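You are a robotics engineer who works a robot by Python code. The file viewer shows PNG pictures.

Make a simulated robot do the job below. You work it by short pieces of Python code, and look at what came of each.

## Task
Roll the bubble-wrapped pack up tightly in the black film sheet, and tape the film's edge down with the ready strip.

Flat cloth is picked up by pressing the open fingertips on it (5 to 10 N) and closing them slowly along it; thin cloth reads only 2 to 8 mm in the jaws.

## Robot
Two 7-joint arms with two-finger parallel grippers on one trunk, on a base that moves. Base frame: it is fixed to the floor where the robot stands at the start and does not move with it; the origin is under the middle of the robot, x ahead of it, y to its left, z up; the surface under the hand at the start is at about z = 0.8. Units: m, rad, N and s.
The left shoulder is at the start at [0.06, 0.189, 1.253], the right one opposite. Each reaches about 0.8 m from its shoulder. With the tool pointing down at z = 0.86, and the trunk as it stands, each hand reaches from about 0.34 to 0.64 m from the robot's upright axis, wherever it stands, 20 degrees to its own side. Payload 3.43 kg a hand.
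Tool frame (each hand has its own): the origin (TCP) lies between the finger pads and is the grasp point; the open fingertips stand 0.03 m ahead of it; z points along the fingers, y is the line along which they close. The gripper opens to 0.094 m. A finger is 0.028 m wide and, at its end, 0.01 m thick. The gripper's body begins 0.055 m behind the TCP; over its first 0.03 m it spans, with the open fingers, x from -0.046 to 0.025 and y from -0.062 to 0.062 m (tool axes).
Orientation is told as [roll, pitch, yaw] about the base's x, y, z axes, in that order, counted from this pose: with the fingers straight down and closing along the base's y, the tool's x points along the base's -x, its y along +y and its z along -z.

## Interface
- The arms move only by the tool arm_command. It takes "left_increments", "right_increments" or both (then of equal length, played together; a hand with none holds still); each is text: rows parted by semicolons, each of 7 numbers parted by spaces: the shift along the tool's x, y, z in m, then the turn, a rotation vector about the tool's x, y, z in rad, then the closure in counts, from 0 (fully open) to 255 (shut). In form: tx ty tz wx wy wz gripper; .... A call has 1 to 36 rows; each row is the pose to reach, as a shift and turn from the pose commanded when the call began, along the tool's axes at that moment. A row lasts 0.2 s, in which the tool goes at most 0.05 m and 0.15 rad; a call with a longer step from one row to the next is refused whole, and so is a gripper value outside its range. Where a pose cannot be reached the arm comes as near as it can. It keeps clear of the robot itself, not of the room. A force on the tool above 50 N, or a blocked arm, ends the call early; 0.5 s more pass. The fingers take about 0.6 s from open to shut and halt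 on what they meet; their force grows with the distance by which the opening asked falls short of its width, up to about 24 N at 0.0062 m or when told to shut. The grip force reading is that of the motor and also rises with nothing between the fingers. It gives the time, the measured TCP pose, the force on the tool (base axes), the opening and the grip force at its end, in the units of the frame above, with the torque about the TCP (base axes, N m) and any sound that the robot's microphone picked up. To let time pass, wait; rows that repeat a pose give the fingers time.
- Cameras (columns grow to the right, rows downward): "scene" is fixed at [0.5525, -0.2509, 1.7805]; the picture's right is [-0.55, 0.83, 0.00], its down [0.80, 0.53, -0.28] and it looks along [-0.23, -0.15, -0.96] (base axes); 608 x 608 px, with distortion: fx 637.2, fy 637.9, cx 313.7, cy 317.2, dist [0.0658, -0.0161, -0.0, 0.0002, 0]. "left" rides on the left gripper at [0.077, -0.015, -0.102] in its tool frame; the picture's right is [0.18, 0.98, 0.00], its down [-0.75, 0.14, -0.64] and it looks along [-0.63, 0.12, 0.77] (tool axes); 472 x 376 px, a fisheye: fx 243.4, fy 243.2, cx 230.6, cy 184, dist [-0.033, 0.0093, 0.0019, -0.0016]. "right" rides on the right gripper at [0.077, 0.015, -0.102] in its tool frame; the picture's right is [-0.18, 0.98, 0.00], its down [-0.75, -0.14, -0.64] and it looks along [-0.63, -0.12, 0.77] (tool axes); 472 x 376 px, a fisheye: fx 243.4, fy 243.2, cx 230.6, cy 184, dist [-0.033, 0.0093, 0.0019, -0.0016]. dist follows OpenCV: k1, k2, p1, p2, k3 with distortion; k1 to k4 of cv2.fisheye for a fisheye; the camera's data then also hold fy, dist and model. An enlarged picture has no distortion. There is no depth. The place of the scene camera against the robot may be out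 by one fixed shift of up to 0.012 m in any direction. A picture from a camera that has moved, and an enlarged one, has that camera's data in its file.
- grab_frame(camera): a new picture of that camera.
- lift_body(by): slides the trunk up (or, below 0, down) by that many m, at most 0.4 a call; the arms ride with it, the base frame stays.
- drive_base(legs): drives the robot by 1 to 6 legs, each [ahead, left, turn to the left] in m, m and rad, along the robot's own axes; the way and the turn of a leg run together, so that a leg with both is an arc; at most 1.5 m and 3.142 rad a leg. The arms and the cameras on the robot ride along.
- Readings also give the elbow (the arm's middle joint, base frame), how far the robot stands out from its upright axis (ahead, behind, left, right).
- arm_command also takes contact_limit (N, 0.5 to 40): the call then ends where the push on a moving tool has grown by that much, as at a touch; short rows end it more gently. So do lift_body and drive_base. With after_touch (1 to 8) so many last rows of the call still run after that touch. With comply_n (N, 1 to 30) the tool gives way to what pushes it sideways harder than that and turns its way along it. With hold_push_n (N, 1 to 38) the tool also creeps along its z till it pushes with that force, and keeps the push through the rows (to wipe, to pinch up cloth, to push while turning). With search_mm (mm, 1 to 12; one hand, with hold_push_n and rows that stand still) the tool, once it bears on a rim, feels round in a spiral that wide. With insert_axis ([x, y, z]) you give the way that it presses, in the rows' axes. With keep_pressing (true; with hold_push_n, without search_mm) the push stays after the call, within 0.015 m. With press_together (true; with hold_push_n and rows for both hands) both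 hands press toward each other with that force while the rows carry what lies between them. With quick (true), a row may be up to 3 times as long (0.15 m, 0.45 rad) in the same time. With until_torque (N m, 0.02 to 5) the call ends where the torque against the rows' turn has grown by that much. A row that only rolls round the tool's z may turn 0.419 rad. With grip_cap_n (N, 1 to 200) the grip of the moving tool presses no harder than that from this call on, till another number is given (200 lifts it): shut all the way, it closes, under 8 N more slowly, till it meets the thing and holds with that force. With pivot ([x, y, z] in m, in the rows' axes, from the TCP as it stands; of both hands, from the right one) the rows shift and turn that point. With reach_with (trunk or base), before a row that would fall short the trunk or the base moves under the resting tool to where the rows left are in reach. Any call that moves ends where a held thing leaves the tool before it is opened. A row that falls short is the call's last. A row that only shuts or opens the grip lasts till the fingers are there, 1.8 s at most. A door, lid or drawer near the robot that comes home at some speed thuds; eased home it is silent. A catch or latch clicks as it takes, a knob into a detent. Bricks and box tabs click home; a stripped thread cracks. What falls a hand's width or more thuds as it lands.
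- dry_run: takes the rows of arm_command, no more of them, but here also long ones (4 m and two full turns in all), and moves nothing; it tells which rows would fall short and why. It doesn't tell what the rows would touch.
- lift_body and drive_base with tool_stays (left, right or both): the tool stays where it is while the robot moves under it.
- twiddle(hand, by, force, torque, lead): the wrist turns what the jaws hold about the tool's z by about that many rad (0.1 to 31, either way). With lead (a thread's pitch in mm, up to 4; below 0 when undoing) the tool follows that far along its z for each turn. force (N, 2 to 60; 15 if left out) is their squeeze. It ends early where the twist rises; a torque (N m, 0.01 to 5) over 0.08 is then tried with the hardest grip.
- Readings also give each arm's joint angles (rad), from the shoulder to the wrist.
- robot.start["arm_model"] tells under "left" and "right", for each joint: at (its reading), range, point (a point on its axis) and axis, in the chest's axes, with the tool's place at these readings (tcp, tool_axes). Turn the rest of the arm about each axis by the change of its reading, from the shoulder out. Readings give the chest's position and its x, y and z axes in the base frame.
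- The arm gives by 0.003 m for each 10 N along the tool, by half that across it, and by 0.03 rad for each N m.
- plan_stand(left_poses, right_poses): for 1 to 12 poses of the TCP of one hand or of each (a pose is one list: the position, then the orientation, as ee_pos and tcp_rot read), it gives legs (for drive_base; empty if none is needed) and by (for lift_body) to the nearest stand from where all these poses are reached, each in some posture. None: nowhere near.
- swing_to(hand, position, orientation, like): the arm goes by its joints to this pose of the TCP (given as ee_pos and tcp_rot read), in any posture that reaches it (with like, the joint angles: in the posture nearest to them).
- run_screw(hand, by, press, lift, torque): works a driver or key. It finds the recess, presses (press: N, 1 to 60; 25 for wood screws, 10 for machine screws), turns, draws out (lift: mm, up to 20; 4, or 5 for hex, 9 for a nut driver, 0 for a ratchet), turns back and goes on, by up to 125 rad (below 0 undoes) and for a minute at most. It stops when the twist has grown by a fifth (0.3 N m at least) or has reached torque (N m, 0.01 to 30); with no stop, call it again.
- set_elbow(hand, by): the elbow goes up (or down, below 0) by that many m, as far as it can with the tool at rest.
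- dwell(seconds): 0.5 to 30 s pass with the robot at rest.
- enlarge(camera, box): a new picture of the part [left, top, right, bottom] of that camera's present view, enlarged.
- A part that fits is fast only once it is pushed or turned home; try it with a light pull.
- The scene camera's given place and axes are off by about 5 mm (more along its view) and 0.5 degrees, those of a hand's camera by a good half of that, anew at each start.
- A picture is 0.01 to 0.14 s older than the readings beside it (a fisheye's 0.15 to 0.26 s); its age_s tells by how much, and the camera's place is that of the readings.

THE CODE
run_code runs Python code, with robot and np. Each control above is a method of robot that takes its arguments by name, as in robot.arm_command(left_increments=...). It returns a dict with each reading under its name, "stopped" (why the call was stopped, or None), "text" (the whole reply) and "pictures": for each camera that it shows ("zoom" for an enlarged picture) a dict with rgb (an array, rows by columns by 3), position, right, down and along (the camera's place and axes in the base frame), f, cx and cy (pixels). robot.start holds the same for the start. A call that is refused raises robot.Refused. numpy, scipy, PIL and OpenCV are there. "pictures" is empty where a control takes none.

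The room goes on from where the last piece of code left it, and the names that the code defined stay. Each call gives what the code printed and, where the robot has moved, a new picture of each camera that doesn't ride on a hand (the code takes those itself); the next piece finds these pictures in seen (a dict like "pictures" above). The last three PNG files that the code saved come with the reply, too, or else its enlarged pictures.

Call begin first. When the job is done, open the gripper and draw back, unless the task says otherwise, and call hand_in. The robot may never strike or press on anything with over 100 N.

Request:
begin()

```text
The code runs in /workdir/runs/start0.
time_s: 0.0
left_ee_pos: [0.2847, -0.0188, 1.145]
left_tcp_rot: [-0.001, -0.002, -0.001]
left_wrist_force: [0.7, 0.8, 0.2]
left_moment: [-0.01, -0.03, -0.01]
left_gripper_width: 0.0941
left_finger_force: 0.0
left_joint angles: [-0.74, 0.201, 0.134, 2.169, 0.0, 0.637, 0.74]
left_elbow: [0.1453, 0.1096, 1.5487]
right_ee_pos: [0.2578, -0.3234, 1.0945]
right_tcp_rot: [0.002, 0.0, 0.0]
right_wrist_force: [-0.3, -0.5, -0.4]
right_moment: [0.01, -0.01, 0.04]
right_gripper_width: 0.0941
right_finger_force: 0.0
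right_joint angles: [0.593, 0.033, 0.419, 2.309, 0.0, 0.38, -0.593]
right_elbow: [0.1481, -0.2476, 1.5411]
trunk travel left (down, up): [-0.825, 0.165]
robot x, y, heading: [-0.0006, 0.0004, -0.002]
stands out: [0.341, 0.23, 0.28, 0.385]
chest position: [0.0001, -0.0017, 1.2528]
chest axes: [[1.0, 0.0, -0.0006], [0.0, 1.0, 0.0009], [0.0006, -0.0009, 1.0]]
at 0 s; pictures: scene
```

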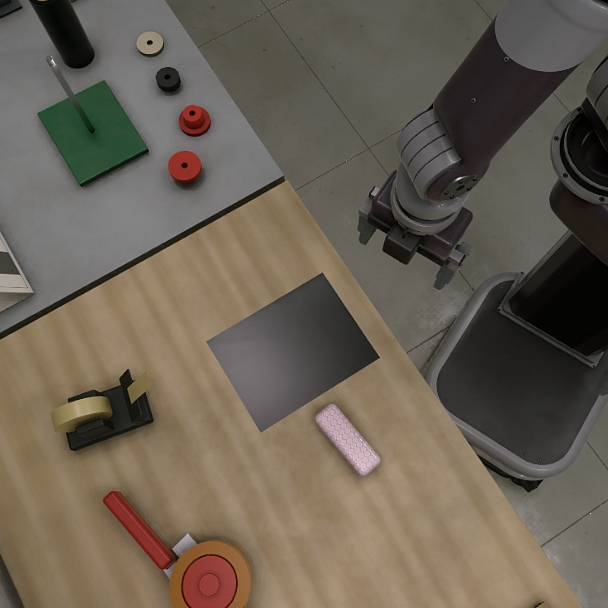

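```python
print(robot.start.keys())
for k,v in robot.start.items():
    if k not in('pictures','text'): print(k,v)
p=robot.start['pictures']['scene']
print({k:v for k,v in p.items() if k!='rgb'})
robot.enlarge(camera='scene',box=[190,260,400,490])
robot.enlarge(camera='scene',box=[40,350,170,480])
robot.enlarge(camera='scene',box=[295,390,400,490])
```

```text
dict_keys(['stopped', 'text', 'time_s', 'left_ee_pos', 'left_tcp_rot', 'left_wrist_force', 'left_moment', 'left_gripper_width', 'left_finger_force', 'left_joint angles', 'left_elbow', 'right_ee_pos', 'right_tcp_rot', 'right_wrist_force', 'right_moment', 'right_gripper_width', 'right_finger_force', 'right_joint angles', 'right_elbow', 'trunk travel left (down, up)', 'robot x, y, heading', 'stands out', 'chest position', 'chest axes', 'pictures', 'arm_model'])
stopped None
time_s 0.0
left_ee_pos [0.2847, -0.0188, 1.145]
left_tcp_rot [-0.001, -0.002, -0.001]
left_wrist_force [0.7, 0.8, 0.2]
left_moment [-0.01, -0.03, -0.01]
left_gripper_width 0.0941
left_finger_force 0.0
left_joint angles [-0.74, 0.201, 0.134, 2.169, 0.0, 0.637, 0.74]
left_elbow [0.1453, 0.1096, 1.5487]
right_ee_pos [0.2578, -0.3234, 1.0945]
right_tcp_rot [0.002, 0.0, 0.0]
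right_wrist_force [-0.3, -0.5, -0.4]
right_moment [0.01, -0.01, 0.04]
right_gripper_width 0.0941
right_finger_force 0.0
right_joint angles [0.593, 0.033, 0.419, 2.309, 0.0, 0.38, -0.593]
right_elbow [0.1481, -0.2476, 1.5411]
trunk travel left (down, up) [-0.825, 0.165]
robot x, y, heading [-0.0006, 0.0004, -0.002]
stands out [0.341, 0.23, 0.28, 0.385]
chest position [0.0001, -0.0017, 1.2528]
chest axes [[1.0, 0.0, -0.0006], [0.0, 1.0, 0.0009], [0.0006, -0.0009, 1.0]]
arm_model {'left': {'at': [-0.74019, 0.20019, 0.13491, 2.16997, 0.0, 0.63652, 0.74002], 'range': [[-2.25147, 2.25147], [-0.31416, 2.70526], [-0.45379, 1.65806], [0.03491, 2.56563], [-2.86234, 2.86234], [-2.00713, 0.95993], [-3.00197, 3.00197]], 'point': [[0.0593, 0.1899, -0.0997], [0.0592, 0.19, 0.0003], [0.0824, 0.1688, 0.1559], [0.1451, 0.1116, 0.2945], [0.2037, 0.0581, 0.2456], [0.2845, -0.0158, 0.0978], [0.2845, -0.0158, 0.0278]], 'axis': [[-0.0006, 0.0009, 1.0], [0.6744, 0.7384, -0.0002], [0.6744, 0.7384, -0.0002], [0.6744, 0.7384, -0.0002], [-0.4394, 0.4016, 0.8035], [0.6744, 0.7384, -0.0003], [-0.0006, 0.001, 1.0]], 'slides': [False, False, False, False, False, False, False], 'tcp': [0.2846, -0.016, -0.1072], 'tool_axes': [[-1.0, 0.0, -0.0006], [0.0, 1.0, -0.001], [0.0006, -0.001, -1.0]]}, 'right': {'at': [0.59306, 0.03316, 0.41958, 2.30872, -0.00017, 0.38048, -0.59289], 'range': [[-2.25147, 2.25147], [-0.31416, 2.70526], [-0.45379, 1.65806], [0.03491, 2.56563], [-2.86234, 2.86234], [-2.00713, 0.95993], [-3.00197, 3.00197]], 'point': [[0.0593, -0.1878, -0.0994], [0.0592, -0.1877, 0.0006], [0.0635, -0.1905, 0.1593], [0.1468, -0.2466, 0.287], [0.2002, -0.2826, 0.2196], [0.2569, -0.3209, 0.0489], [0.257, -0.321, -0.0211]], 'axis': [[0.0006, -0.0009, -1.0], [0.5589, 0.8292, -0.0004], [0.5589, 0.8292, -0.0004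], [0.5589, 0.8292, -0.0004], [0.3084, -0.2083, -0.9282], [0.5588, 0.8293, -0.0005], [0.0005, -0.0009, -1.0]], 'slides': [False, False, False, False, False, False, False], 'tcp': [0.2571, -0.3211, -0.1561], 'tool_axes': [[-1.0, 0.0, -0.0005], [0.0, 1.0, -0.0009], [0.0005, -0.0009, -1.0]]}}
{'position': array([ 0.5525, -0.2509,  1.7805]), 'right': array([-0.5507,  0.8347,  0.    ]), 'down': array([ 0.8016,  0.5288, -0.2791]), 'along': array([-0.233 , -0.1537, -0.9603]), 'f': 637.2, 'cx': 313.7, 'cy': 317.2, 'fy': 637.9, 'dist': array([ 0.0658, -0.0161, -0.    ,  0.0002,  0.    ]), 'model': 'radial', 'age_s': 0.083}
at 0 s; pictures: 002_zoom.png, 003_zoom.png, 004_zoom.png
```

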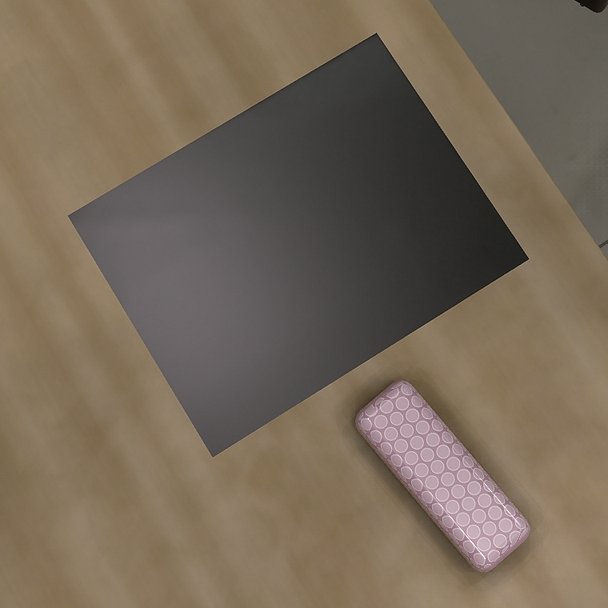

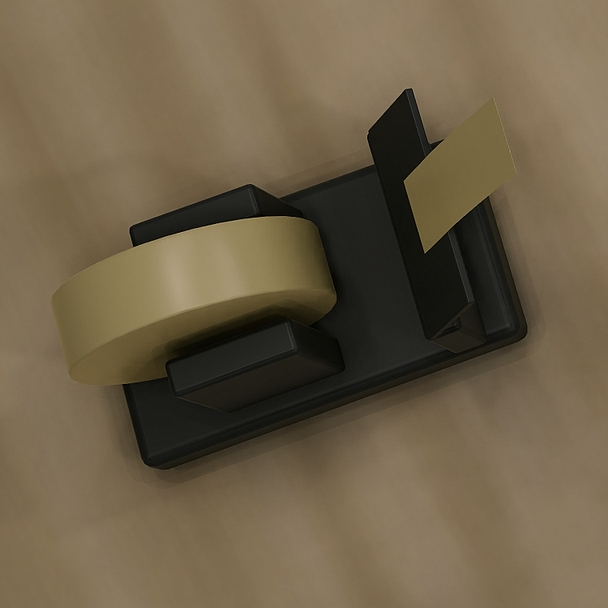

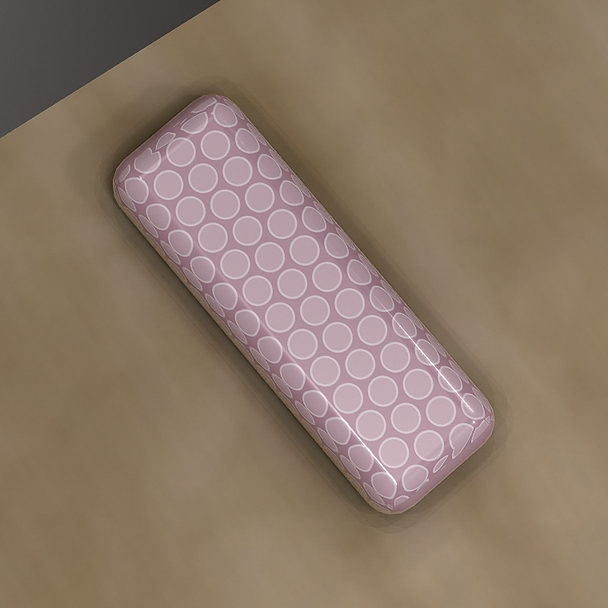

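```python
import cv2
from PIL import Image
from scipy.spatial.transform import Rotation as Rot
np.set_printoptions(precision=4,suppress=True)
def ray(p,u,v):
    f=p['f'];fy=p.get('fy',f)
    K=np.array([[f,0,p['cx']],[0,fy,p['cy']],[0,0,1.]])
    pt=np.array([[[u,v]]],float)
    m=p.get('model')
    if p.get('dist') is None: n=np.array([(u-p['cx'])/f,(v-p['cy'])/fy])
    elif m=='radial': n=cv2.undistortPoints(pt,K,np.array(p['dist'],float))[0,0]
    else: n=cv2.fisheye.undistortPoints(pt,K,np.array(p['dist'],float))[0,0]
    d=n[0]*np.array(p['right'])+n[1]*np.array(p['down'])+np.array(p['along'])
    return np.array(p['position']),d/np.linalg.norm(d)
def onz(p,u,v,z):
    o,d=ray(p,u,v); return o+d*(z-o[2])/d[2]
def proj(p,X):
    X=np.atleast_2d(X)-np.array(p['position'])
    c=np.stack([X@p['right'],X@p['down'],X@p['along']],1)
    f=p['f'];fy=p.get('fy',f)
    K=np.array([[f,0,p['cx']],[0,fy,p['cy']],[0,0,1.]])
    if p.get('dist') is None: return np.stack([f*c[:,0]/c[:,2]+p['cx'],fy*c[:,1]/c[:,2]+p['cy']],1)
    if p.get('model')=='radial': return cv2.projectPoints(c,np.zeros(3),np.zeros(3),K,np.array(p['dist'],float))[0][:,0]
    return cv2.fisheye.projectPoints(c[None],np.zeros(3),np.zeros(3),K,np.array(p['dist'],float))[0][0]
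def tri(rays):
    A=np.zeros((3,3));b=np.zeros(3)
    for o,d in rays:
        M=np.eye(3)-np.outer(d,d);A+=M;b+=M@o
    X=np.linalg.solve(A,b)
    return X,[float(np.linalg.norm(np.cross(X-o,d))) for o,d in rays]
def save(p,name,scale=1):
    im=Image.fromarray(np.asarray(p['rgb']).astype(np.uint8))
    if scale!=1: im=im.resize((int(im.width*scale),int(im.height*scale)),Image.LANCZOS)
    im.save(name)
def zoom(cam,box): return robot.enlarge(camera=cam,box=box)['pictures']['zoom']
def grab(cam): return robot.grab_frame(camera=cam)['pictures'][cam]
Z1=zoom('scene',[190,260,400,490])
print({k:v for k,v in Z1.items() if k!='rgb'},Z1['rgb'].shape)
for uv in [(376,33),(528,259),(213,457),(68,215)]: print(onz(Z1,*uv,0.8))
print('pack')
for uv in [(353,417),(403,377),(532,532),(483,574)]: print(onz(Z1,*uv,0.815))
S0=robot.start['pictures']['scene']
print('table edge',onz(S0,285,178,.8),onz(S0,545,600,.8),onz(S0,0,338,.8))
print('disp',onz(S0,152,420,.8),onz(S0,72,450,.8),onz(S0,140,390,.87))
L=grab('left');R=grab('right');save(L,'l.png',1.5);save(R,'r.png',1.5)
```

```text
{'position': array([ 0.5525, -0.2509,  1.7805]), 'right': array([-0.5507,  0.8347,  0.    ]), 'down': array([ 0.8016,  0.5288, -0.2791]), 'along': array([-0.233 , -0.1537, -0.9603]), 'f': 1692.4, 'cx': 353.3, 'cy': 151.7, 'age_s': 0.083} (608, 608, 3)
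[ 0.2434 -0.4381  0.8   ]
[ 0.3129 -0.285   0.8   ]
[ 0.511  -0.3746  0.8   ]
[ 0.4412 -0.5283  0.8   ]
pack
[ 0.4494 -0.3191  0.815 ]
[ 0.4146 -0.3078  0.815 ]
[ 0.4477 -0.2006  0.815 ]
[ 0.482  -0.2113  0.815 ]
table edge [ 0.1354 -0.5847  0.8   ] [0.4796 0.0876 0.8   ] [ 0.6132 -0.799   0.8   ]
disp [ 0.5861 -0.5237  0.8   ] [ 0.686  -0.5957  0.8   ] [ 0.5592 -0.5446  0.87  ]
at 0 s; pictures: l.png, r.png
```

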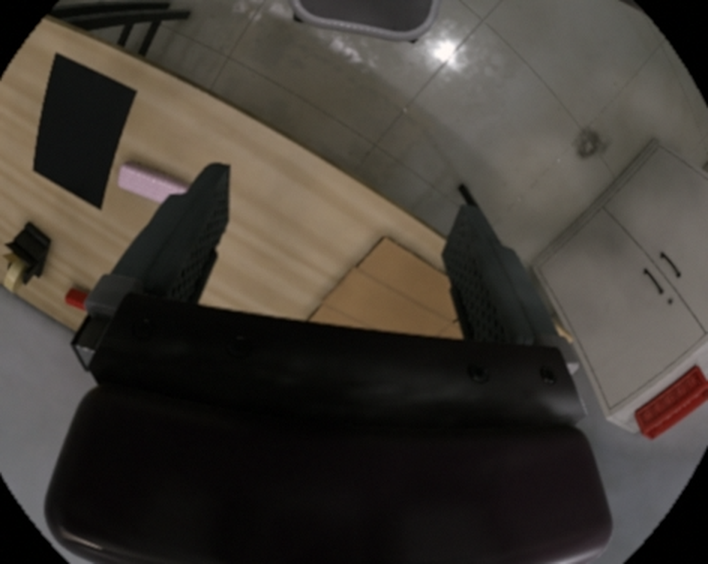

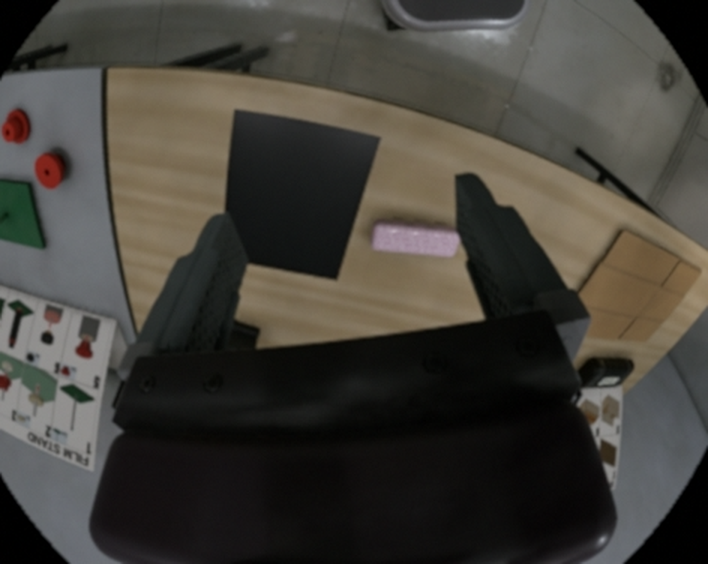

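```python
print([m for m in dir(robot) if not m.startswith('_')])
a=np.radians(-24.5)
print(robot.plan_stand(left_poses=[[0.448,-0.26,0.83,0,0,a+np.pi/2]],right_poses=[[0.56,-0.545,0.9,0,0,a]]))
z=zoom('right',[130,50,330,210]);
z=zoom('scene',[400,250,608,500]);
z=zoom('left',[0,0,160,220]);
```

```text
['Refused', 'start']
{'stopped': None, 'text': 'legs: [[0.15, -0.15, 0.0]]\nby: 0.0', 'legs': [[0.15, -0.15, 0.0]], 'by': 0.0, 'pictures': {}}
at 0 s; pictures: scene, 009_zoom.png, 010_zoom.png, 011_zoom.png
```

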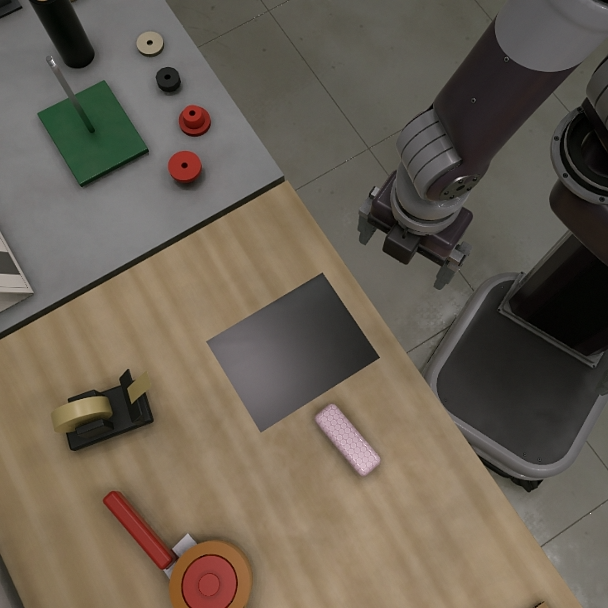

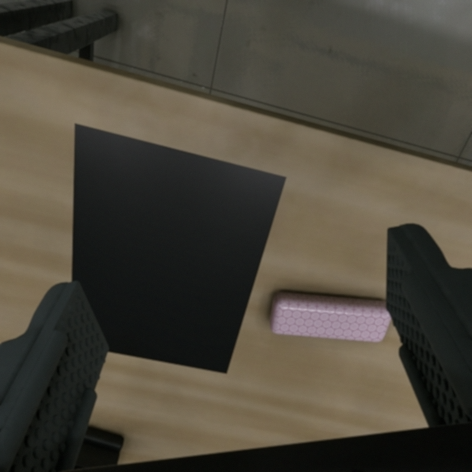

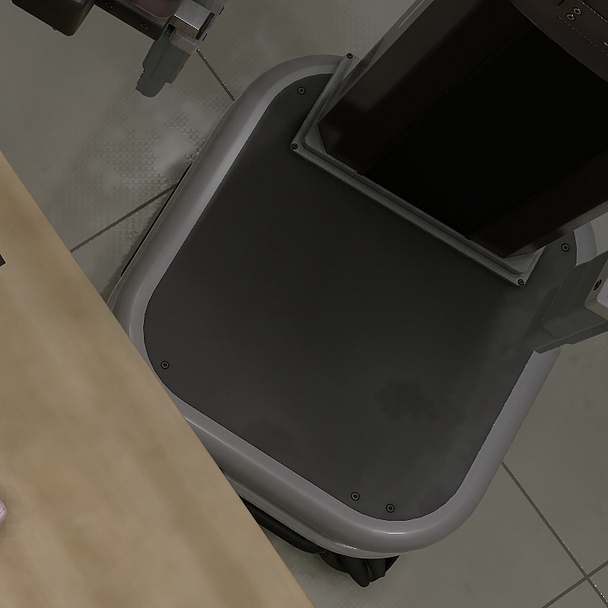

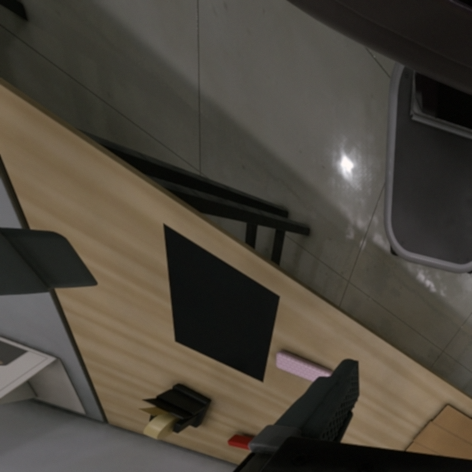

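```python
R0=np.diag([-1.,1,-1])
ST={'last':robot.start}
def rpy2R(r): return Rot.from_euler('xyz',r).as_matrix()@R0
def R2rpy(R): return Rot.from_matrix(R@R0).as_euler('xyz')
def meas(h,r=None):
    r=r or ST['last']; return np.array(r[h+'_ee_pos'],float),rpy2R(r[h+'_tcp_rot'])
CMD={h:meas(h) for h in('left','right')}
GR={'left':0,'right':0}
def sync(h=None):
    for k in ([h] if h else ['left','right']): CMD[k]=meas(k)
def upd(r): ST['last']=r; return r
r=upd(robot.drive_base(legs=[[0,0,-0.426],[0.012,-0.2135,0]]))
print(r['text']); sync()
```

```text
time_s: 3.4
left_ee_pos: [0.1722, -0.3424, 1.1444]
left_tcp_rot: [0.003, 0.001, -0.433]
left_wrist_force: [0.1, 1.0, -0.3]
left_moment: [0.0, 0.01, 0.01]
left_gripper_width: 0.0941
left_finger_force: 0.0
left_joint angles: [-0.74, 0.202, 0.134, 2.168, 0.0, 0.639, 0.742]
left_elbow: [0.1004, -0.1658, 1.5463]
right_ee_pos: [0.0192, -0.6063, 1.095]
right_tcp_rot: [0.003, 0.001, -0.433]
right_wrist_force: [-0.3, -0.1, 0.3]
right_moment: [-0.01, -0.03, 0.0]
right_gripper_width: 0.0941
right_finger_force: 0.1
right_joint angles: [0.595, 0.035, 0.419, 2.307, 0.002, 0.382, -0.595]
right_elbow: [-0.048, -0.493, 1.5384]
trunk travel left (down, up): [-0.825, 0.165]
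robot x, y, heading: [-0.077, -0.2064, -0.432]
stands out: [0.341, 0.263, 0.279, 0.387]
chest position: [-0.0811, -0.2073, 1.2526]
chest axes: [[0.9079, -0.4192, -0.0006], [0.4192, 0.9079, 0.002], [-0.0003, -0.0021, 1.0]]
at 3 s; pictures: scene
```

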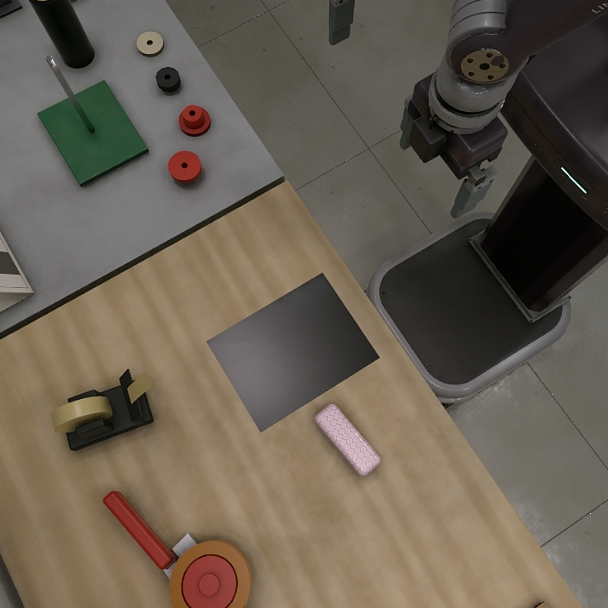

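```python
AW=np.radians(-24.5); RW=Rot.from_euler('z',AW).as_matrix()
OW=np.array([0.377,-0.4065,0])-RW@np.array([0.5,0,0])
def w2b(p): return np.asarray(p,float)@RW.T+OW
def b2w(p): return (np.asarray(p,float)-OW)@RW
def Rw(roll=0,pitch=0,yaw=0):
    # tool yawed first, then leaned about W x (roll) and W y (pitch); degrees; result in W axes
    return Rot.from_euler('y',pitch,degrees=True).as_matrix()@Rot.from_euler('x',roll,degrees=True).as_matrix()@Rot.from_euler('z',yaw,degrees=True).as_matrix()@R0
def cmdW(h): return b2w(CMD[h][0]),RW.T@CMD[h][1]
def measW(h):
    p,R=meas(h); return b2w(p),RW.T@R
def g_of(w): return int(round(np.clip(255*(1-w/0.094),0,255)))
def rep(r=None,hs=('left','right')):
    r=r or ST['last']
    for h in hs:
        p,R=meas(h,r); p=b2w(p);R=RW.T@R
        print(h,'p',p,'rpy',np.degrees(R2rpy(R)).round(1),'F',(RW.T@np.array(r[h+'_wrist_force'])).round(1),'M',(RW.T@np.array(r[h+'_moment'])).round(2),'w',r[h+'_gripper_width'],'gf',r[h+'_finger_force'])
    if r.get('stopped'): print('STOPPED',r['stopped'])
    for k in r:
        if 'sound' in k: print(k,r[k])
def rows_of(h,poses):
    p0,Rc=CMD[h]; out=[]
    for p,R,g in poses:
        d=Rc.T@(w2b(p)-p0); w=Rot.from_matrix(Rc.T@(RW@R)).as_rotvec()
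        out.append(' '.join('%.5f'%x for x in list(d)+list(w))+' %d'%g)
    return '; '.join(out)
def interp(a,b,n):
    (p0,Ra,g0),(p1,Rb,g1)=a,b
    w=Rot.from_matrix(Ra.T@Rb).as_rotvec()
    return [(p0+(p1-p0)*s,Ra@Rot.from_rotvec(w*s).as_matrix(),int(round(g0+(g1-g0)*s))) for s in np.arange(1,n+1)/n]
def nsteps(a,b,v,wv):
    return max(1,int(np.ceil(max(np.linalg.norm(b[0]-a[0])/v,np.linalg.norm(Rot.from_matrix(a[1].T@b[1]).as_rotvec())/wv)-1e-9)))
def cur(h): return (*cmdW(h),GR[h])
def tgt(a,p=None,R=None,g=None,d=None):
    pp=a[0] if p is None else np.array(p,float)
    if d is not None: pp=pp+np.array(d,float)
    return (pp,a[1] if R is None else R,a[2] if g is None else g)
def play(paths,quiet=False,**kw):
    n=max(len(v) for v in paths.values())
    paths={h:v+[v[-1]]*(n-len(v)) for h,v in paths.items()}
    for i in range(0,n,36):
        args={h+'_increments':rows_of(h,v[i:i+36]) for h,v in paths.items()}
        r=upd(robot.arm_command(**args,**kw))
        bad=bool(r.get('stopped'))
        for h,v in paths.items():
            p,R,g=v[i:i+36][-1]; GR[h]=g
            CMD[h]=(w2b(p),RW@R)
            e=np.linalg.norm(meas(h)[0]-CMD[h][0])
            if bad or e>0.006 or 'hold_push_n' in kw or 'comply_n' in kw:
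                if e>0.006 and not bad and 'hold_push_n' not in kw: print('OFF',h,e); bad=True
                sync(h)
        if bad:
            print(r['text'].split('time_s')[0][:600]); break
    if not quiet: rep(r,list(paths))
    return r
def mv(h,p=None,R=None,g=None,d=None,v=0.03,wv=0.1,n=None,hold=0,**kw):
    a=cur(h);b=tgt(a,p,R,g,d)
    path=interp(a,b,n or nsteps(a,b,v,wv))+[b]*hold
    return play({h:path},**kw)
def dry(h,poses):
    r=robot.dry_run(**{h+'_increments':rows_of(h,poses)}); return r['text']
def PW(p):
    q=dict(p); q['position']=b2w(p['position'])
    for k in('right','down','along'): q[k]=RW.T@np.array(p[k])
    return q
def zoomW(cam,box): return PW(zoom(cam,box))
def grabW(cam): return PW(grab(cam))
rep()
print(b2w([0.448,-0.26,0.815]),b2w([0.56,-0.545,0.87]),b2w([-0.077,-0.2064,0]))
print(dry('left',[(np.array([0.53,0.16,0.95]),Rw(),0)]))
print(dry('left',[(np.array([0.53,0.16,0.83]),Rw(yaw=-90),0)]))
print(dry('left',[(np.array([0.53,0.16,0.83]),Rw(yaw=90),0)]))
```

```text
left p [ 0.2871 -0.0266  1.1444] rpy [ 0.2  0.1 -0.3] F [-0.3  1.  -0.3] M [-0.    0.01  0.01] w 0.0941 gf 0.0
right p [ 0.2573 -0.3302  1.095 ] rpy [ 0.2  0.1 -0.3] F [-0.2 -0.2  0.3] M [ 0.   -0.03  0.  ] w 0.0941 gf 0.1
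[0.5039 0.1628 0.815 ] [ 0.724  -0.0501  0.87  ] [ 0.0039 -0.0062  0.    ]
every row is in reach
every row is in reach
every row is in reach
at 3 s; pictures: scene
```

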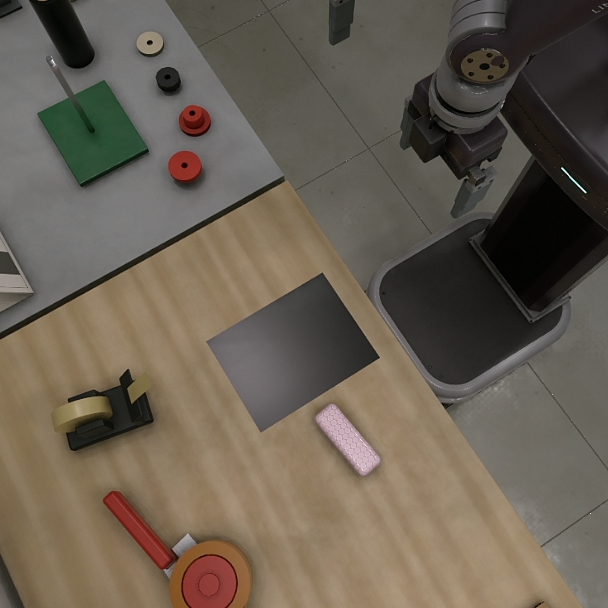

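```python
mv('left',p=[0.45,0.16,1.02],R=Rw(),v=0.04)
r=mv('left',p=[0.50,0.16,0.90],R=Rw(),v=0.04)
print(r['text'])
A1=grabW('left'); save(A1,'l.png',1.5)
A1z=zoomW('left',[130,60,350,240]); save(A1z,'lz.png',1.5)
```

```text
left p [0.4487 0.1627 1.0211] rpy [-0.1  0.1  0.3] F [ 0.8 -0.6  0.7] M [ 0.01 -0.02 -0.03] w 0.0941 gf 0.0
left p [0.4978 0.1621 0.8977] rpy [-0.1  0.1  0.3] F [0.1 0.7 0. ] M [-0.02 -0.02  0.  ] w 0.0941 gf 0.0
time_s: 6.8
left_ee_pos: [0.4422, -0.2581, 0.8977]
left_tcp_rot: [-0.001, 0.001, -0.423]
left_wrist_force: [0.4, 0.6, 0.0]
left_moment: [-0.03, -0.01, 0.0]
left_gripper_width: 0.0941
left_finger_force: 0.0
left_joint angles: [-0.04, 1.059, 0.234, 1.456, 0.007, 0.393, 0.042]
left_elbow: [0.3217, -0.1942, 1.3393]
right_ee_pos: [0.0204, -0.6051, 1.0943]
right_tcp_rot: [0.002, 0.001, -0.433]
right_wrist_force: [-1.5, -0.6, 0.5]
right_moment: [0.0, 0.01, 0.0]
right_gripper_width: 0.0941
right_finger_force: 0.1
right_joint angles: [0.595, 0.031, 0.419, 2.311, 0.002, 0.38, -0.599]
right_elbow: [-0.0508, -0.4913, 1.5394]
left joints allow a turn about the tool's z of: [2.967, -2.967]
trunk travel left (down, up): [-0.825, 0.165]
robot x, y, heading: [-0.0769, -0.2064, -0.432]
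stands out: [0.544, 0.263, 0.256, 0.385]
chest position: [-0.0795, -0.2042, 1.2521]
chest axes: [[0.9079, -0.4191, -0.0013], [0.4191, 0.9079, 0.0005], [0.0009, -0.001, 1.0]]
at 7 s; pictures: scene, l.png, lz.png
```

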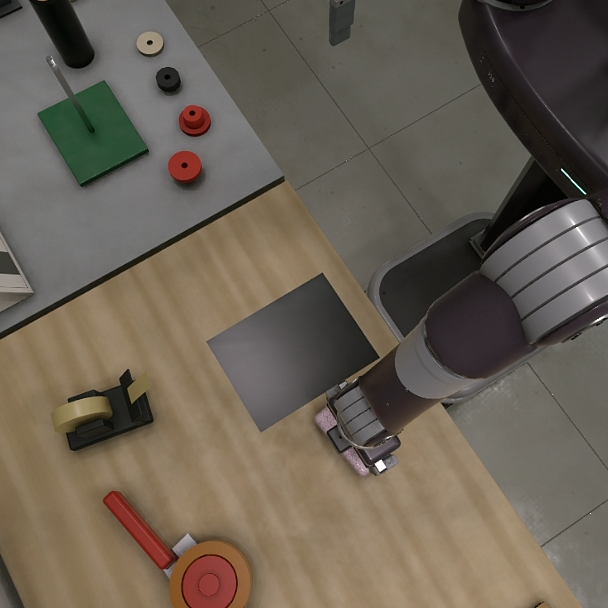

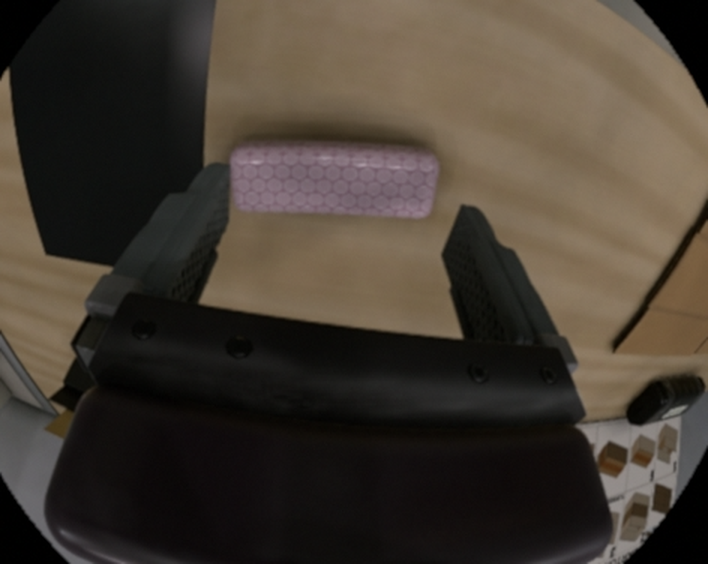

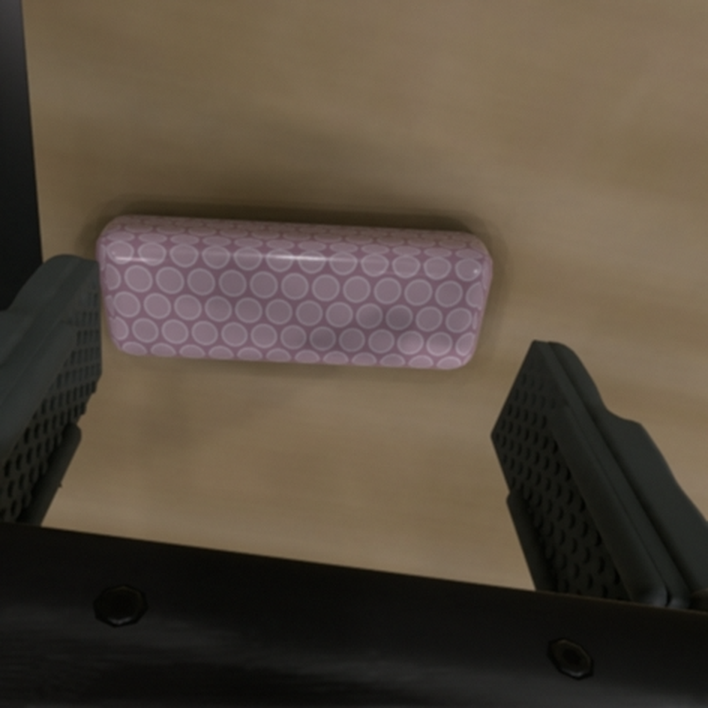

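```python
sync()
mv('left',p=[0.57,0.16,0.86],R=Rw(),g=255,n=5,hold=1)
sync()
r=mv('left',d=[0,0,-0.05],v=0.004,contact_limit=3)
print(r['text'][:300])
A2=grabW('left'); save(A2,'l.png',1.5)
mv('left',d=[0,0,0.06])
```

```text
left p [0.57   0.1589 0.8623] rpy [-0.2  0.1 -0.3] F [ 0.2  0.3 -0.1] M [ 0.   -0.01 -0.01] w 0.0001 gf 18.9

left p [0.5703 0.1605 0.8299] rpy [-0.2  0.1 -0.3] F [-0.4 -0.1  0. ] M [-0.01 -0.   -0.02] w 0.0001 gf 18.5
STOPPED stopped in row 10 (left hand): the force on the tool changed by as much as was asked; the commanded pose now lies on the row's line, as far along as the tool got
time_s: 11.4
left_ee_pos: [0.5075, -0.2896, 0.8299]
left_tcp_rot: [-0.004, 0.001, -0.432]
left_wrist_force: [-0.4, 0.1, 0.0]
left_moment: [-0.01, 0.0, -0.02]
left_gripper_width: 0.0001
left_finger_force: 18.5
left_joint angles: [-0.038, 1.497, 0.066, 0.929, 0.007, 0.648, 0.033]
left_elbow: [0.3379, 
left p [0.5714 0.1596 0.891 ] rpy [-0.3 -0.2 -0.3] F [0.1 0.2 1.2] M [-0.04 -0.04  0.01] w 0.0001 gf 18.8
at 12 s; pictures: scene, l.png
```

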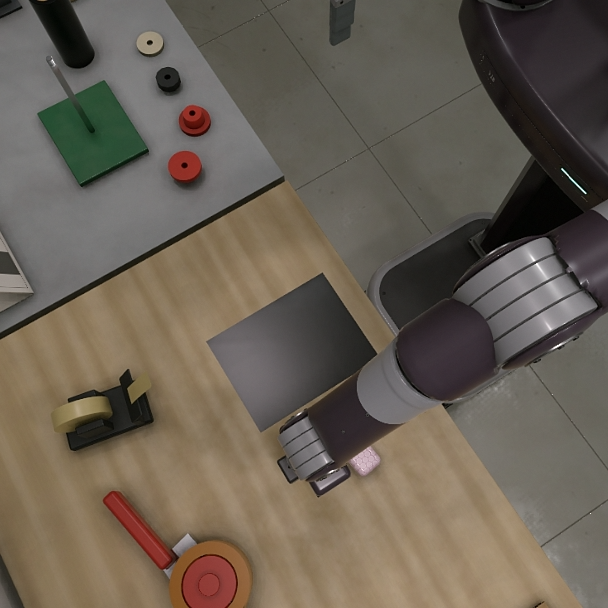

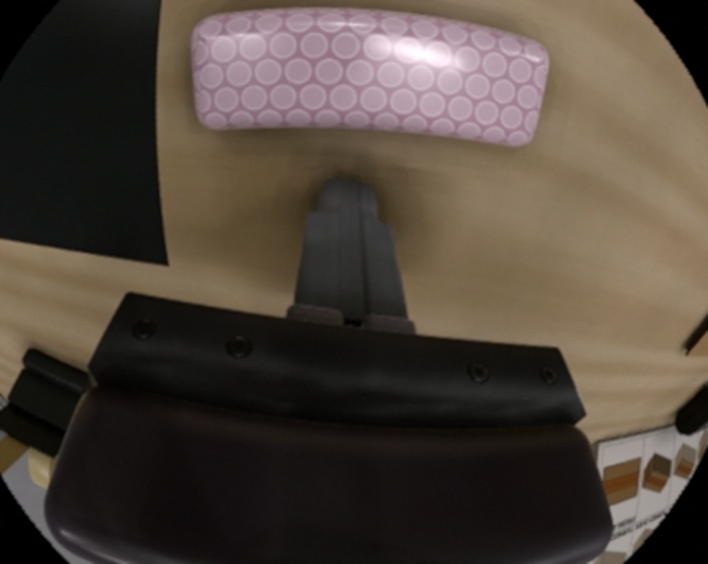

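```python
for uv in [(193,50),(548,70),(370,8),(365,130),(200,128),(528,146)]:
    print(uv,onz(A2,uv[0]/1.5,uv[1]/1.5,0.818))
print('sheet',onz(A2,168/1.5,265/1.5,0.8005),onz(A2,158/1.5,20/1.5,0.8005))
sync()
mv('left',p=[0.504,0.162,0.875],R=Rw())
r=mv('left',d=[0,0,-0.04],v=0.003,contact_limit=2.5)
mv('left',d=[0,0,0.04],g=0)
```

```text
(193, 50) [0.5058 0.0998 0.818 ]
(548, 70) [0.4884 0.2121 0.818 ]
(370, 8) [0.487  0.1516 0.818 ]
(365, 130) [0.5265 0.158  0.818 ]
(200, 128) [0.5328 0.1037 0.818 ]
(528, 146) [0.5172 0.2147 0.818 ]
sheet [0.6106 0.077  0.8005] [0.4952 0.0771 0.8005]
left p [0.5035 0.1603 0.8752] rpy [ 0.1  0.2 -0.3] F [ 0.1 -0.9  0.1] M [-0.02  0.    0.  ] w 0.0001 gf 18.5

left p [0.5035 0.1617 0.8541] rpy [ 0.1  0.4 -0.1] F [ 0.3 -0.1  0. ] M [-0.01 -0.    0.03] w 0.0001 gf 19.6
STOPPED stopped in row 9 (left hand): the force on the tool changed by as much as was asked; the commanded pose now lies on the row's line, as far along as the tool got
left p [0.5025 0.1614 0.894 ] rpy [ 0.2  0.1 -0.3] F [-0.9  0.3  0.4] M [ 0.05  0.02 -0.01] w 0.0937 gf 0.0
at 16 s; pictures: scene
```

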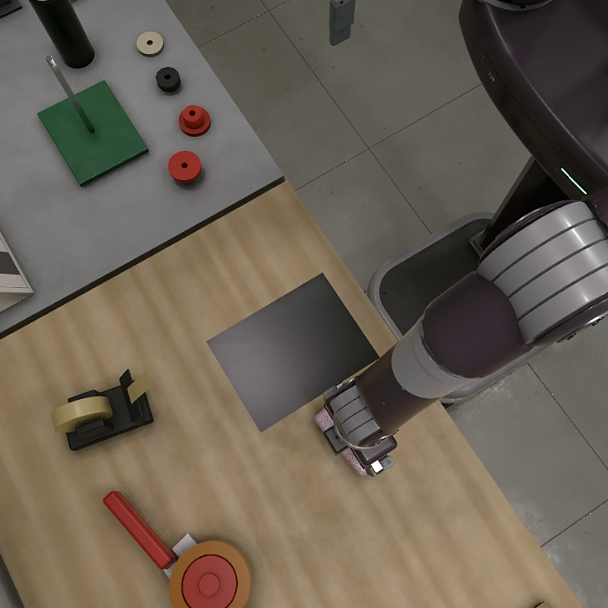

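```python
sync()
mv('left',p=[0.55,0.14,0.95],R=Rw(yaw=-45),v=0.04,wv=0.14)
print(dry('left',[(np.array([0.68,0.08,0.90]),Rw(yaw=-90,pitch=-20,roll=-20),0)]))
print(dry('left',[(np.array([0.66,0.06,0.90]),Rw(yaw=-70,pitch=-20,roll=-20),0)]))
print(Rw(yaw=-90,pitch=-20,roll=-20))
```

```text
left p [0.5509 0.1415 0.9493] rpy [  0.2   0.3 -44.8] F [-0.1 -0.3  0.2] M [ 0.02 -0.05  0.01] w 0.0937 gf 0.1
every row is in reach
every row is in reach
[[ 0.117   0.9397  0.3214]
 [ 0.9397  0.     -0.342 ]
 [-0.3214  0.342  -0.883 ]]
at 18 s; pictures: scene
```

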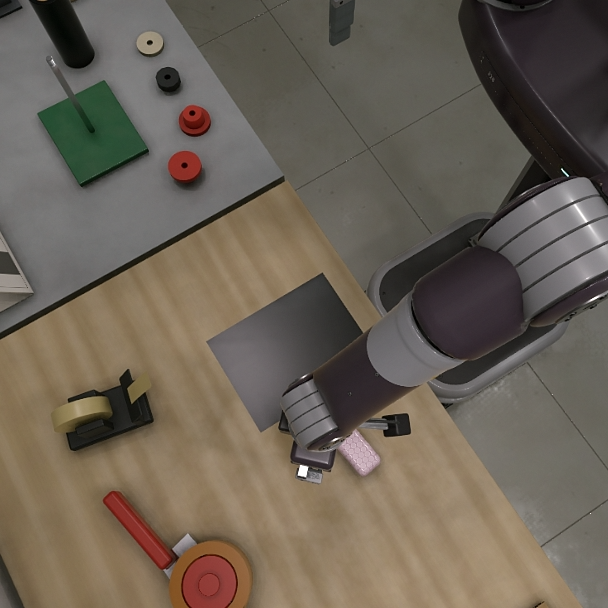

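```python
sync()
T=(np.array([0.69,0.06,0.90]),Rw(yaw=-90,pitch=-15,roll=-45),0)
print(dry('left',[T]))
r=mv('left',p=T[0],R=T[1],v=0.03,wv=0.12)
print(r['left_joint angles'])
B1=grabW('left'); save(B1,'l.png',1.5)
B1z=zoomW('left',[150,70,330,220]); save(B1z,'lz.png',1.5)
```

```text
left hand would fall short: row 1 (row 1: joint 6 at its end (1 is at the shoulder); short by 0.029 m and 0.209 rad; the last pose is in reach with the trunk moved by -0.15 m; with reach_with the robot looks for a place from which the rows are in reach)
OFF left 0.02825765552752199

left p [0.6655 0.0708 0.9091] rpy [ 12.8 -38.  -91.3] F [-0.9  0.3  0.5] M [ 0.01 -0.02  0.02] w 0.0937 gf 0.1
[0.028, 1.689, -0.035, 0.485, 0.845, 0.955, -2.032]
at 21 s; pictures: scene, l.png, lz.png
```

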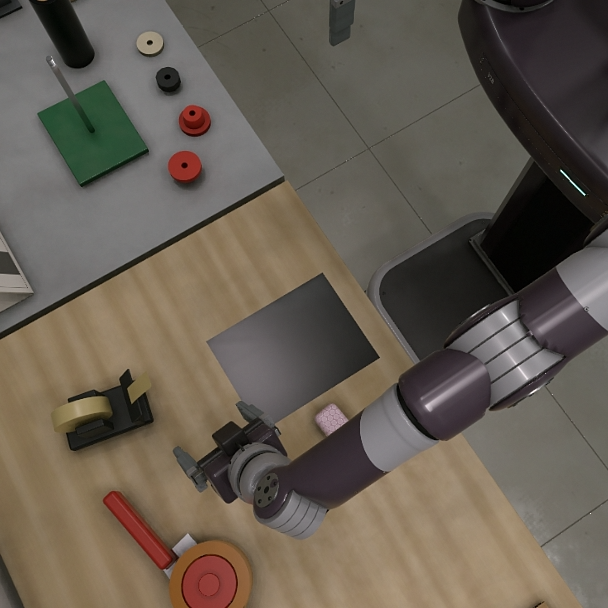

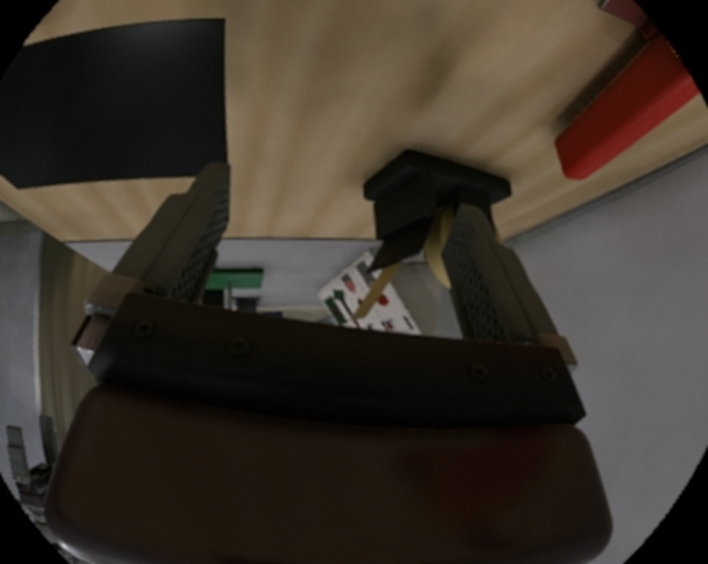

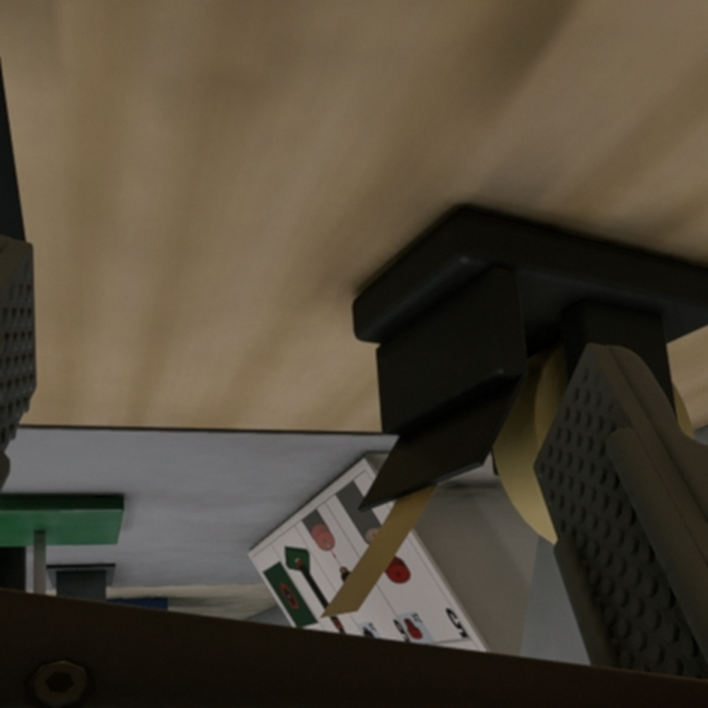

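```python
Zs=zoomW('scene',[110,360,170,420]); save(Zs,'s.png')
B2=zoomW('left',[220,155,290,225]); save(B2,'lz.png',1.5)
```

```text
at 21 s; pictures: s.png, lz.png
```

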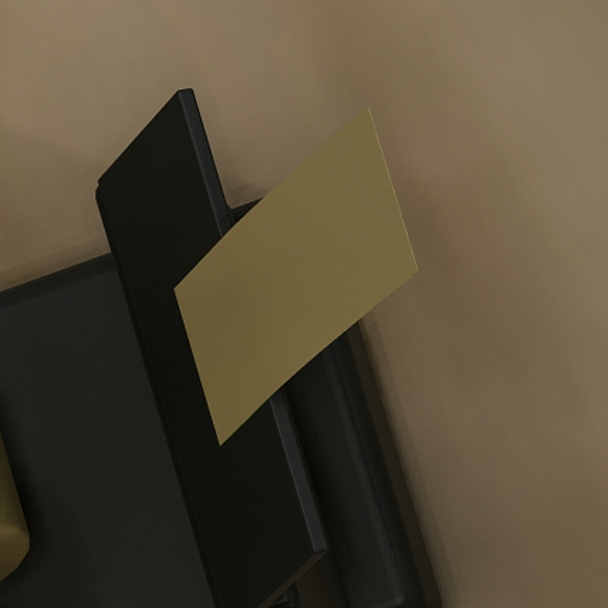

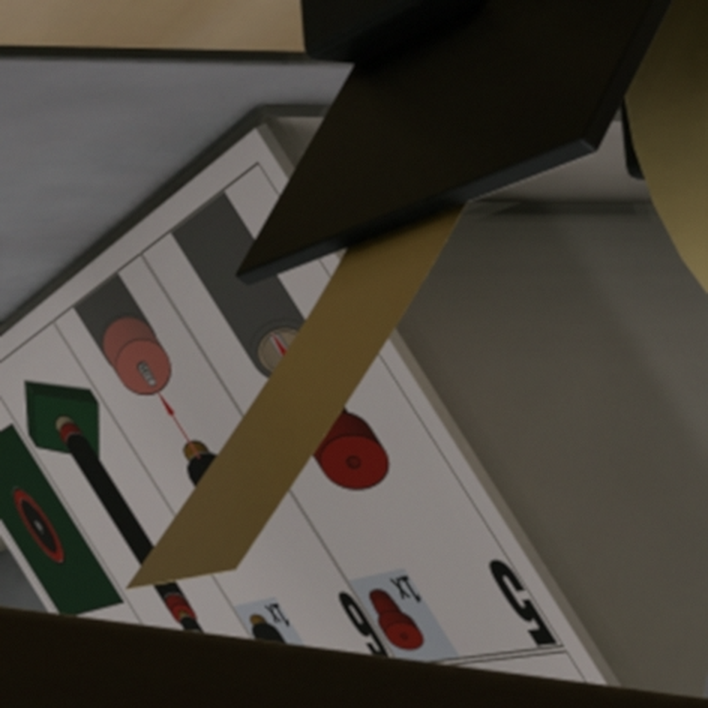

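```python
s=1/1.5
for nm,a,b in [('tipR',(369,108),(127,587)),('tipL',(418,269),(238,568)),('plateR',(186,89),(242,277)),('plateL',(322,552),(593,147))]:
    X,e=tri([ray(Zs,*a),ray(B2,b[0]*s,b[1]*s)]); print(nm,X,np.round(e,4))
for z in (0.86,0.87,0.88): print(z,onz(Zs,174,289,z),onz(Zs,220,446,z))
mv('left',p=[0.53,0.18,0.95],R=Rw(yaw=-45),v=0.035,wv=0.12)
```

```text
tipR [ 0.6978 -0.0537  0.9213] [0.0019 0.0019]
tipL [ 0.7027 -0.0306  0.9213] [0.0021 0.0021]
plateR [ 0.723  -0.0819  0.8821] [0.0019 0.0019]
plateL [ 0.7368 -0.0135  0.883 ] [0.0018 0.0018]
0.86 [ 0.7392 -0.0648  0.86  ] [ 0.7441 -0.0413  0.86  ]
0.87 [ 0.7376 -0.0618  0.87  ] [ 0.7424 -0.0385  0.87  ]
0.88 [ 0.7361 -0.0587  0.88  ] [ 0.7408 -0.0357  0.88  ]
left p [0.5302 0.1802 0.9499] rpy [  0.3   0.  -44.9] F [-0.1  0.3 -0.3] M [-0.03  0.01  0.01] w 0.0937 gf 0.0
at 24 s; pictures: scene
```

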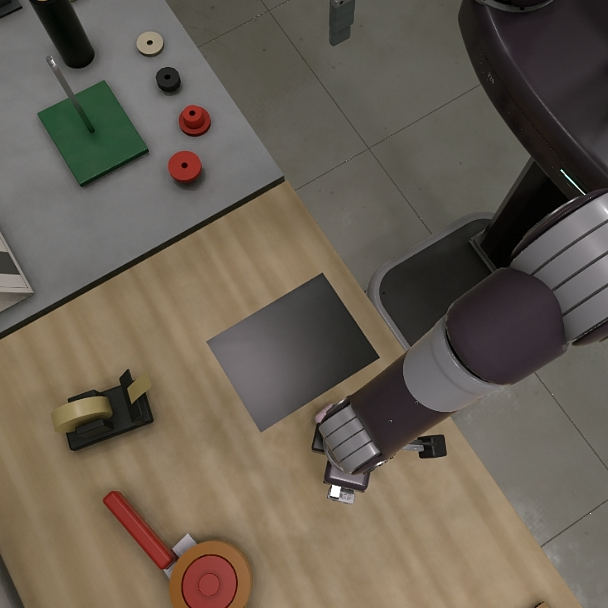

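```python
sync()
mv('left',p=[0.507,0.157,0.885],R=Rw(yaw=-82),v=0.03,wv=0.13)
C1=grabW('left'); save(C1,'l.png',1.5)
def pinkmask(p):
    a=p['rgb'].astype(float); r,g,b=a[...,0],a[...,1],a[...,2]
    return ((b>g*1.0)&(r>g*1.08)&(r>70)).astype(np.uint8)
def outline(p,mask,z):
    mask=cv2.morphologyEx(mask,cv2.MORPH_CLOSE,np.ones((5,5),np.uint8))
    c=max(cv2.findContours(mask,cv2.RETR_EXTERNAL,cv2.CHAIN_APPROX_NONE)[0],key=cv2.contourArea)[:,0]
    P=np.array([onz(p,u,v,z)[:2] for u,v in c])
    return cv2.minAreaRect((P*1000).astype(np.float32))
for nm,p in [('C1',C1),('A1z',A1z),('A2',A2),('Z1',PW(Z1))]: print(nm,outline(p,pinkmask(p),0.812))
```

```text
left p [0.5076 0.1586 0.8854] rpy [ -0.4  -0.1 -82.3] F [-1.  -0.7 -0.5] M [-0.01  0.    0.03] w 0.0937 gf 0.1
C1 ((508.7998046875, 159.88766479492188), (40.12705993652344, 118.77814483642578), 7.0542826652526855)
A1z ((508.7909851074219, 156.21421813964844), (41.27241516113281, 118.53286743164062), 7.877251148223877)
A2 ((507.1691589355469, 157.15599060058594), (40.50864028930664, 119.8726577758789), 7.83912992477417)
Z1 ((503.8538513183594, 162.99649047851562), (38.1944694519043, 113.57357788085938), 8.048619270324707)
at 25 s; pictures: scene, l.png
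```

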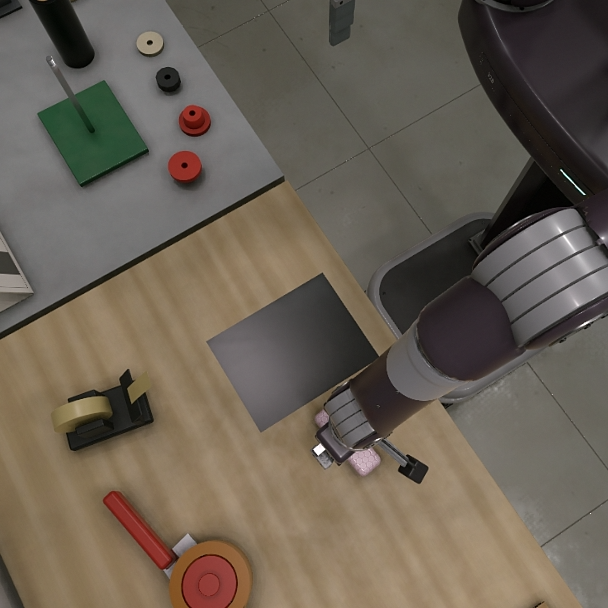

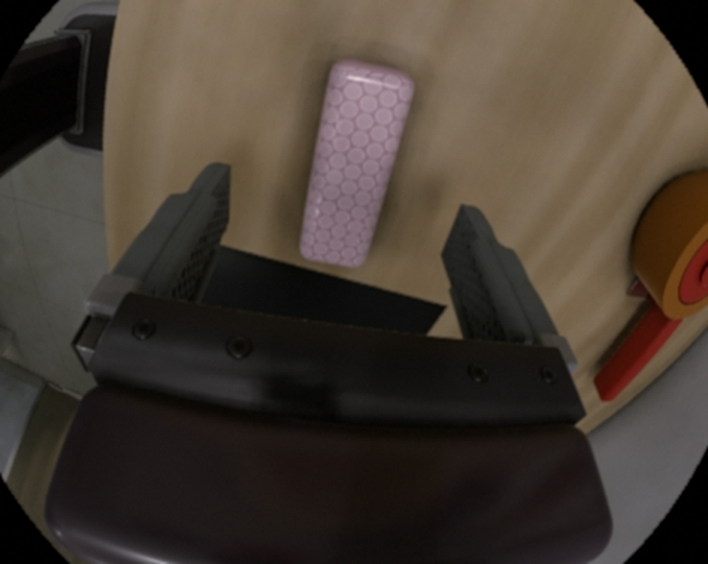

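```python
sync()
mv('left',p=[0.5078,0.158,0.834],R=Rw(yaw=-82.3),g=g_of(0.07),v=0.015,quiet=True)
mv('left',g=255,n=1,hold=5,grip_cap_n=10)
r=robot.dwell(seconds=1.5);print(r['left_wrist_force'],r['left_moment'])
mv('left',d=[0,0,0.05],v=0.015)
r=robot.dwell(seconds=1.5);print(r['left_wrist_force'],r['left_moment'])
mv('left',p=[0.518,0.06,0.90],R=Rw(yaw=-90),v=0.02)
mv('left',p=[0.518,-0.007,0.90],R=Rw(yaw=-90),v=0.02)
C2=grabW('left'); save(C2,'l.png',1.5)
```

```text
left p [0.5066 0.1583 0.8358] rpy [  0.2  -0.2 -82.4] F [ 0.2 -0.5  0.8] M [-0.03 -0.    0.01] w 0.0403 gf 8.9
[1.0, -0.2, 0.0] [0.01, 0.01, 0.04]
left p [0.507  0.1579 0.883 ] rpy [  0.1  -0.2 -82.4] F [0.9 0.1 0. ] M [-0.   -0.01  0.02] w 0.0403 gf 9.1
[-0.1, -0.2, -0.4] [-0.01, 0.01, 0.0]

left p [0.5166 0.0609 0.8989] rpy [  0.1   0.  -89.8] F [-0.4 -1.  -1.2] M [-0.04 -0.02 -0.01] w 0.0246 gf 0.0
STOPPED stopped in row 5 (left hand): the held thing left the tool; the commanded pose is now the measured one
left p [ 0.5188 -0.0065  0.8999] rpy [ -0.2   0.3 -89.9] F [ 0.  -1.   0.9] M [ 0.   -0.01  0.  ] w 0.0004 gf 18.8
at 38 s; pictures: scene, l.png
```

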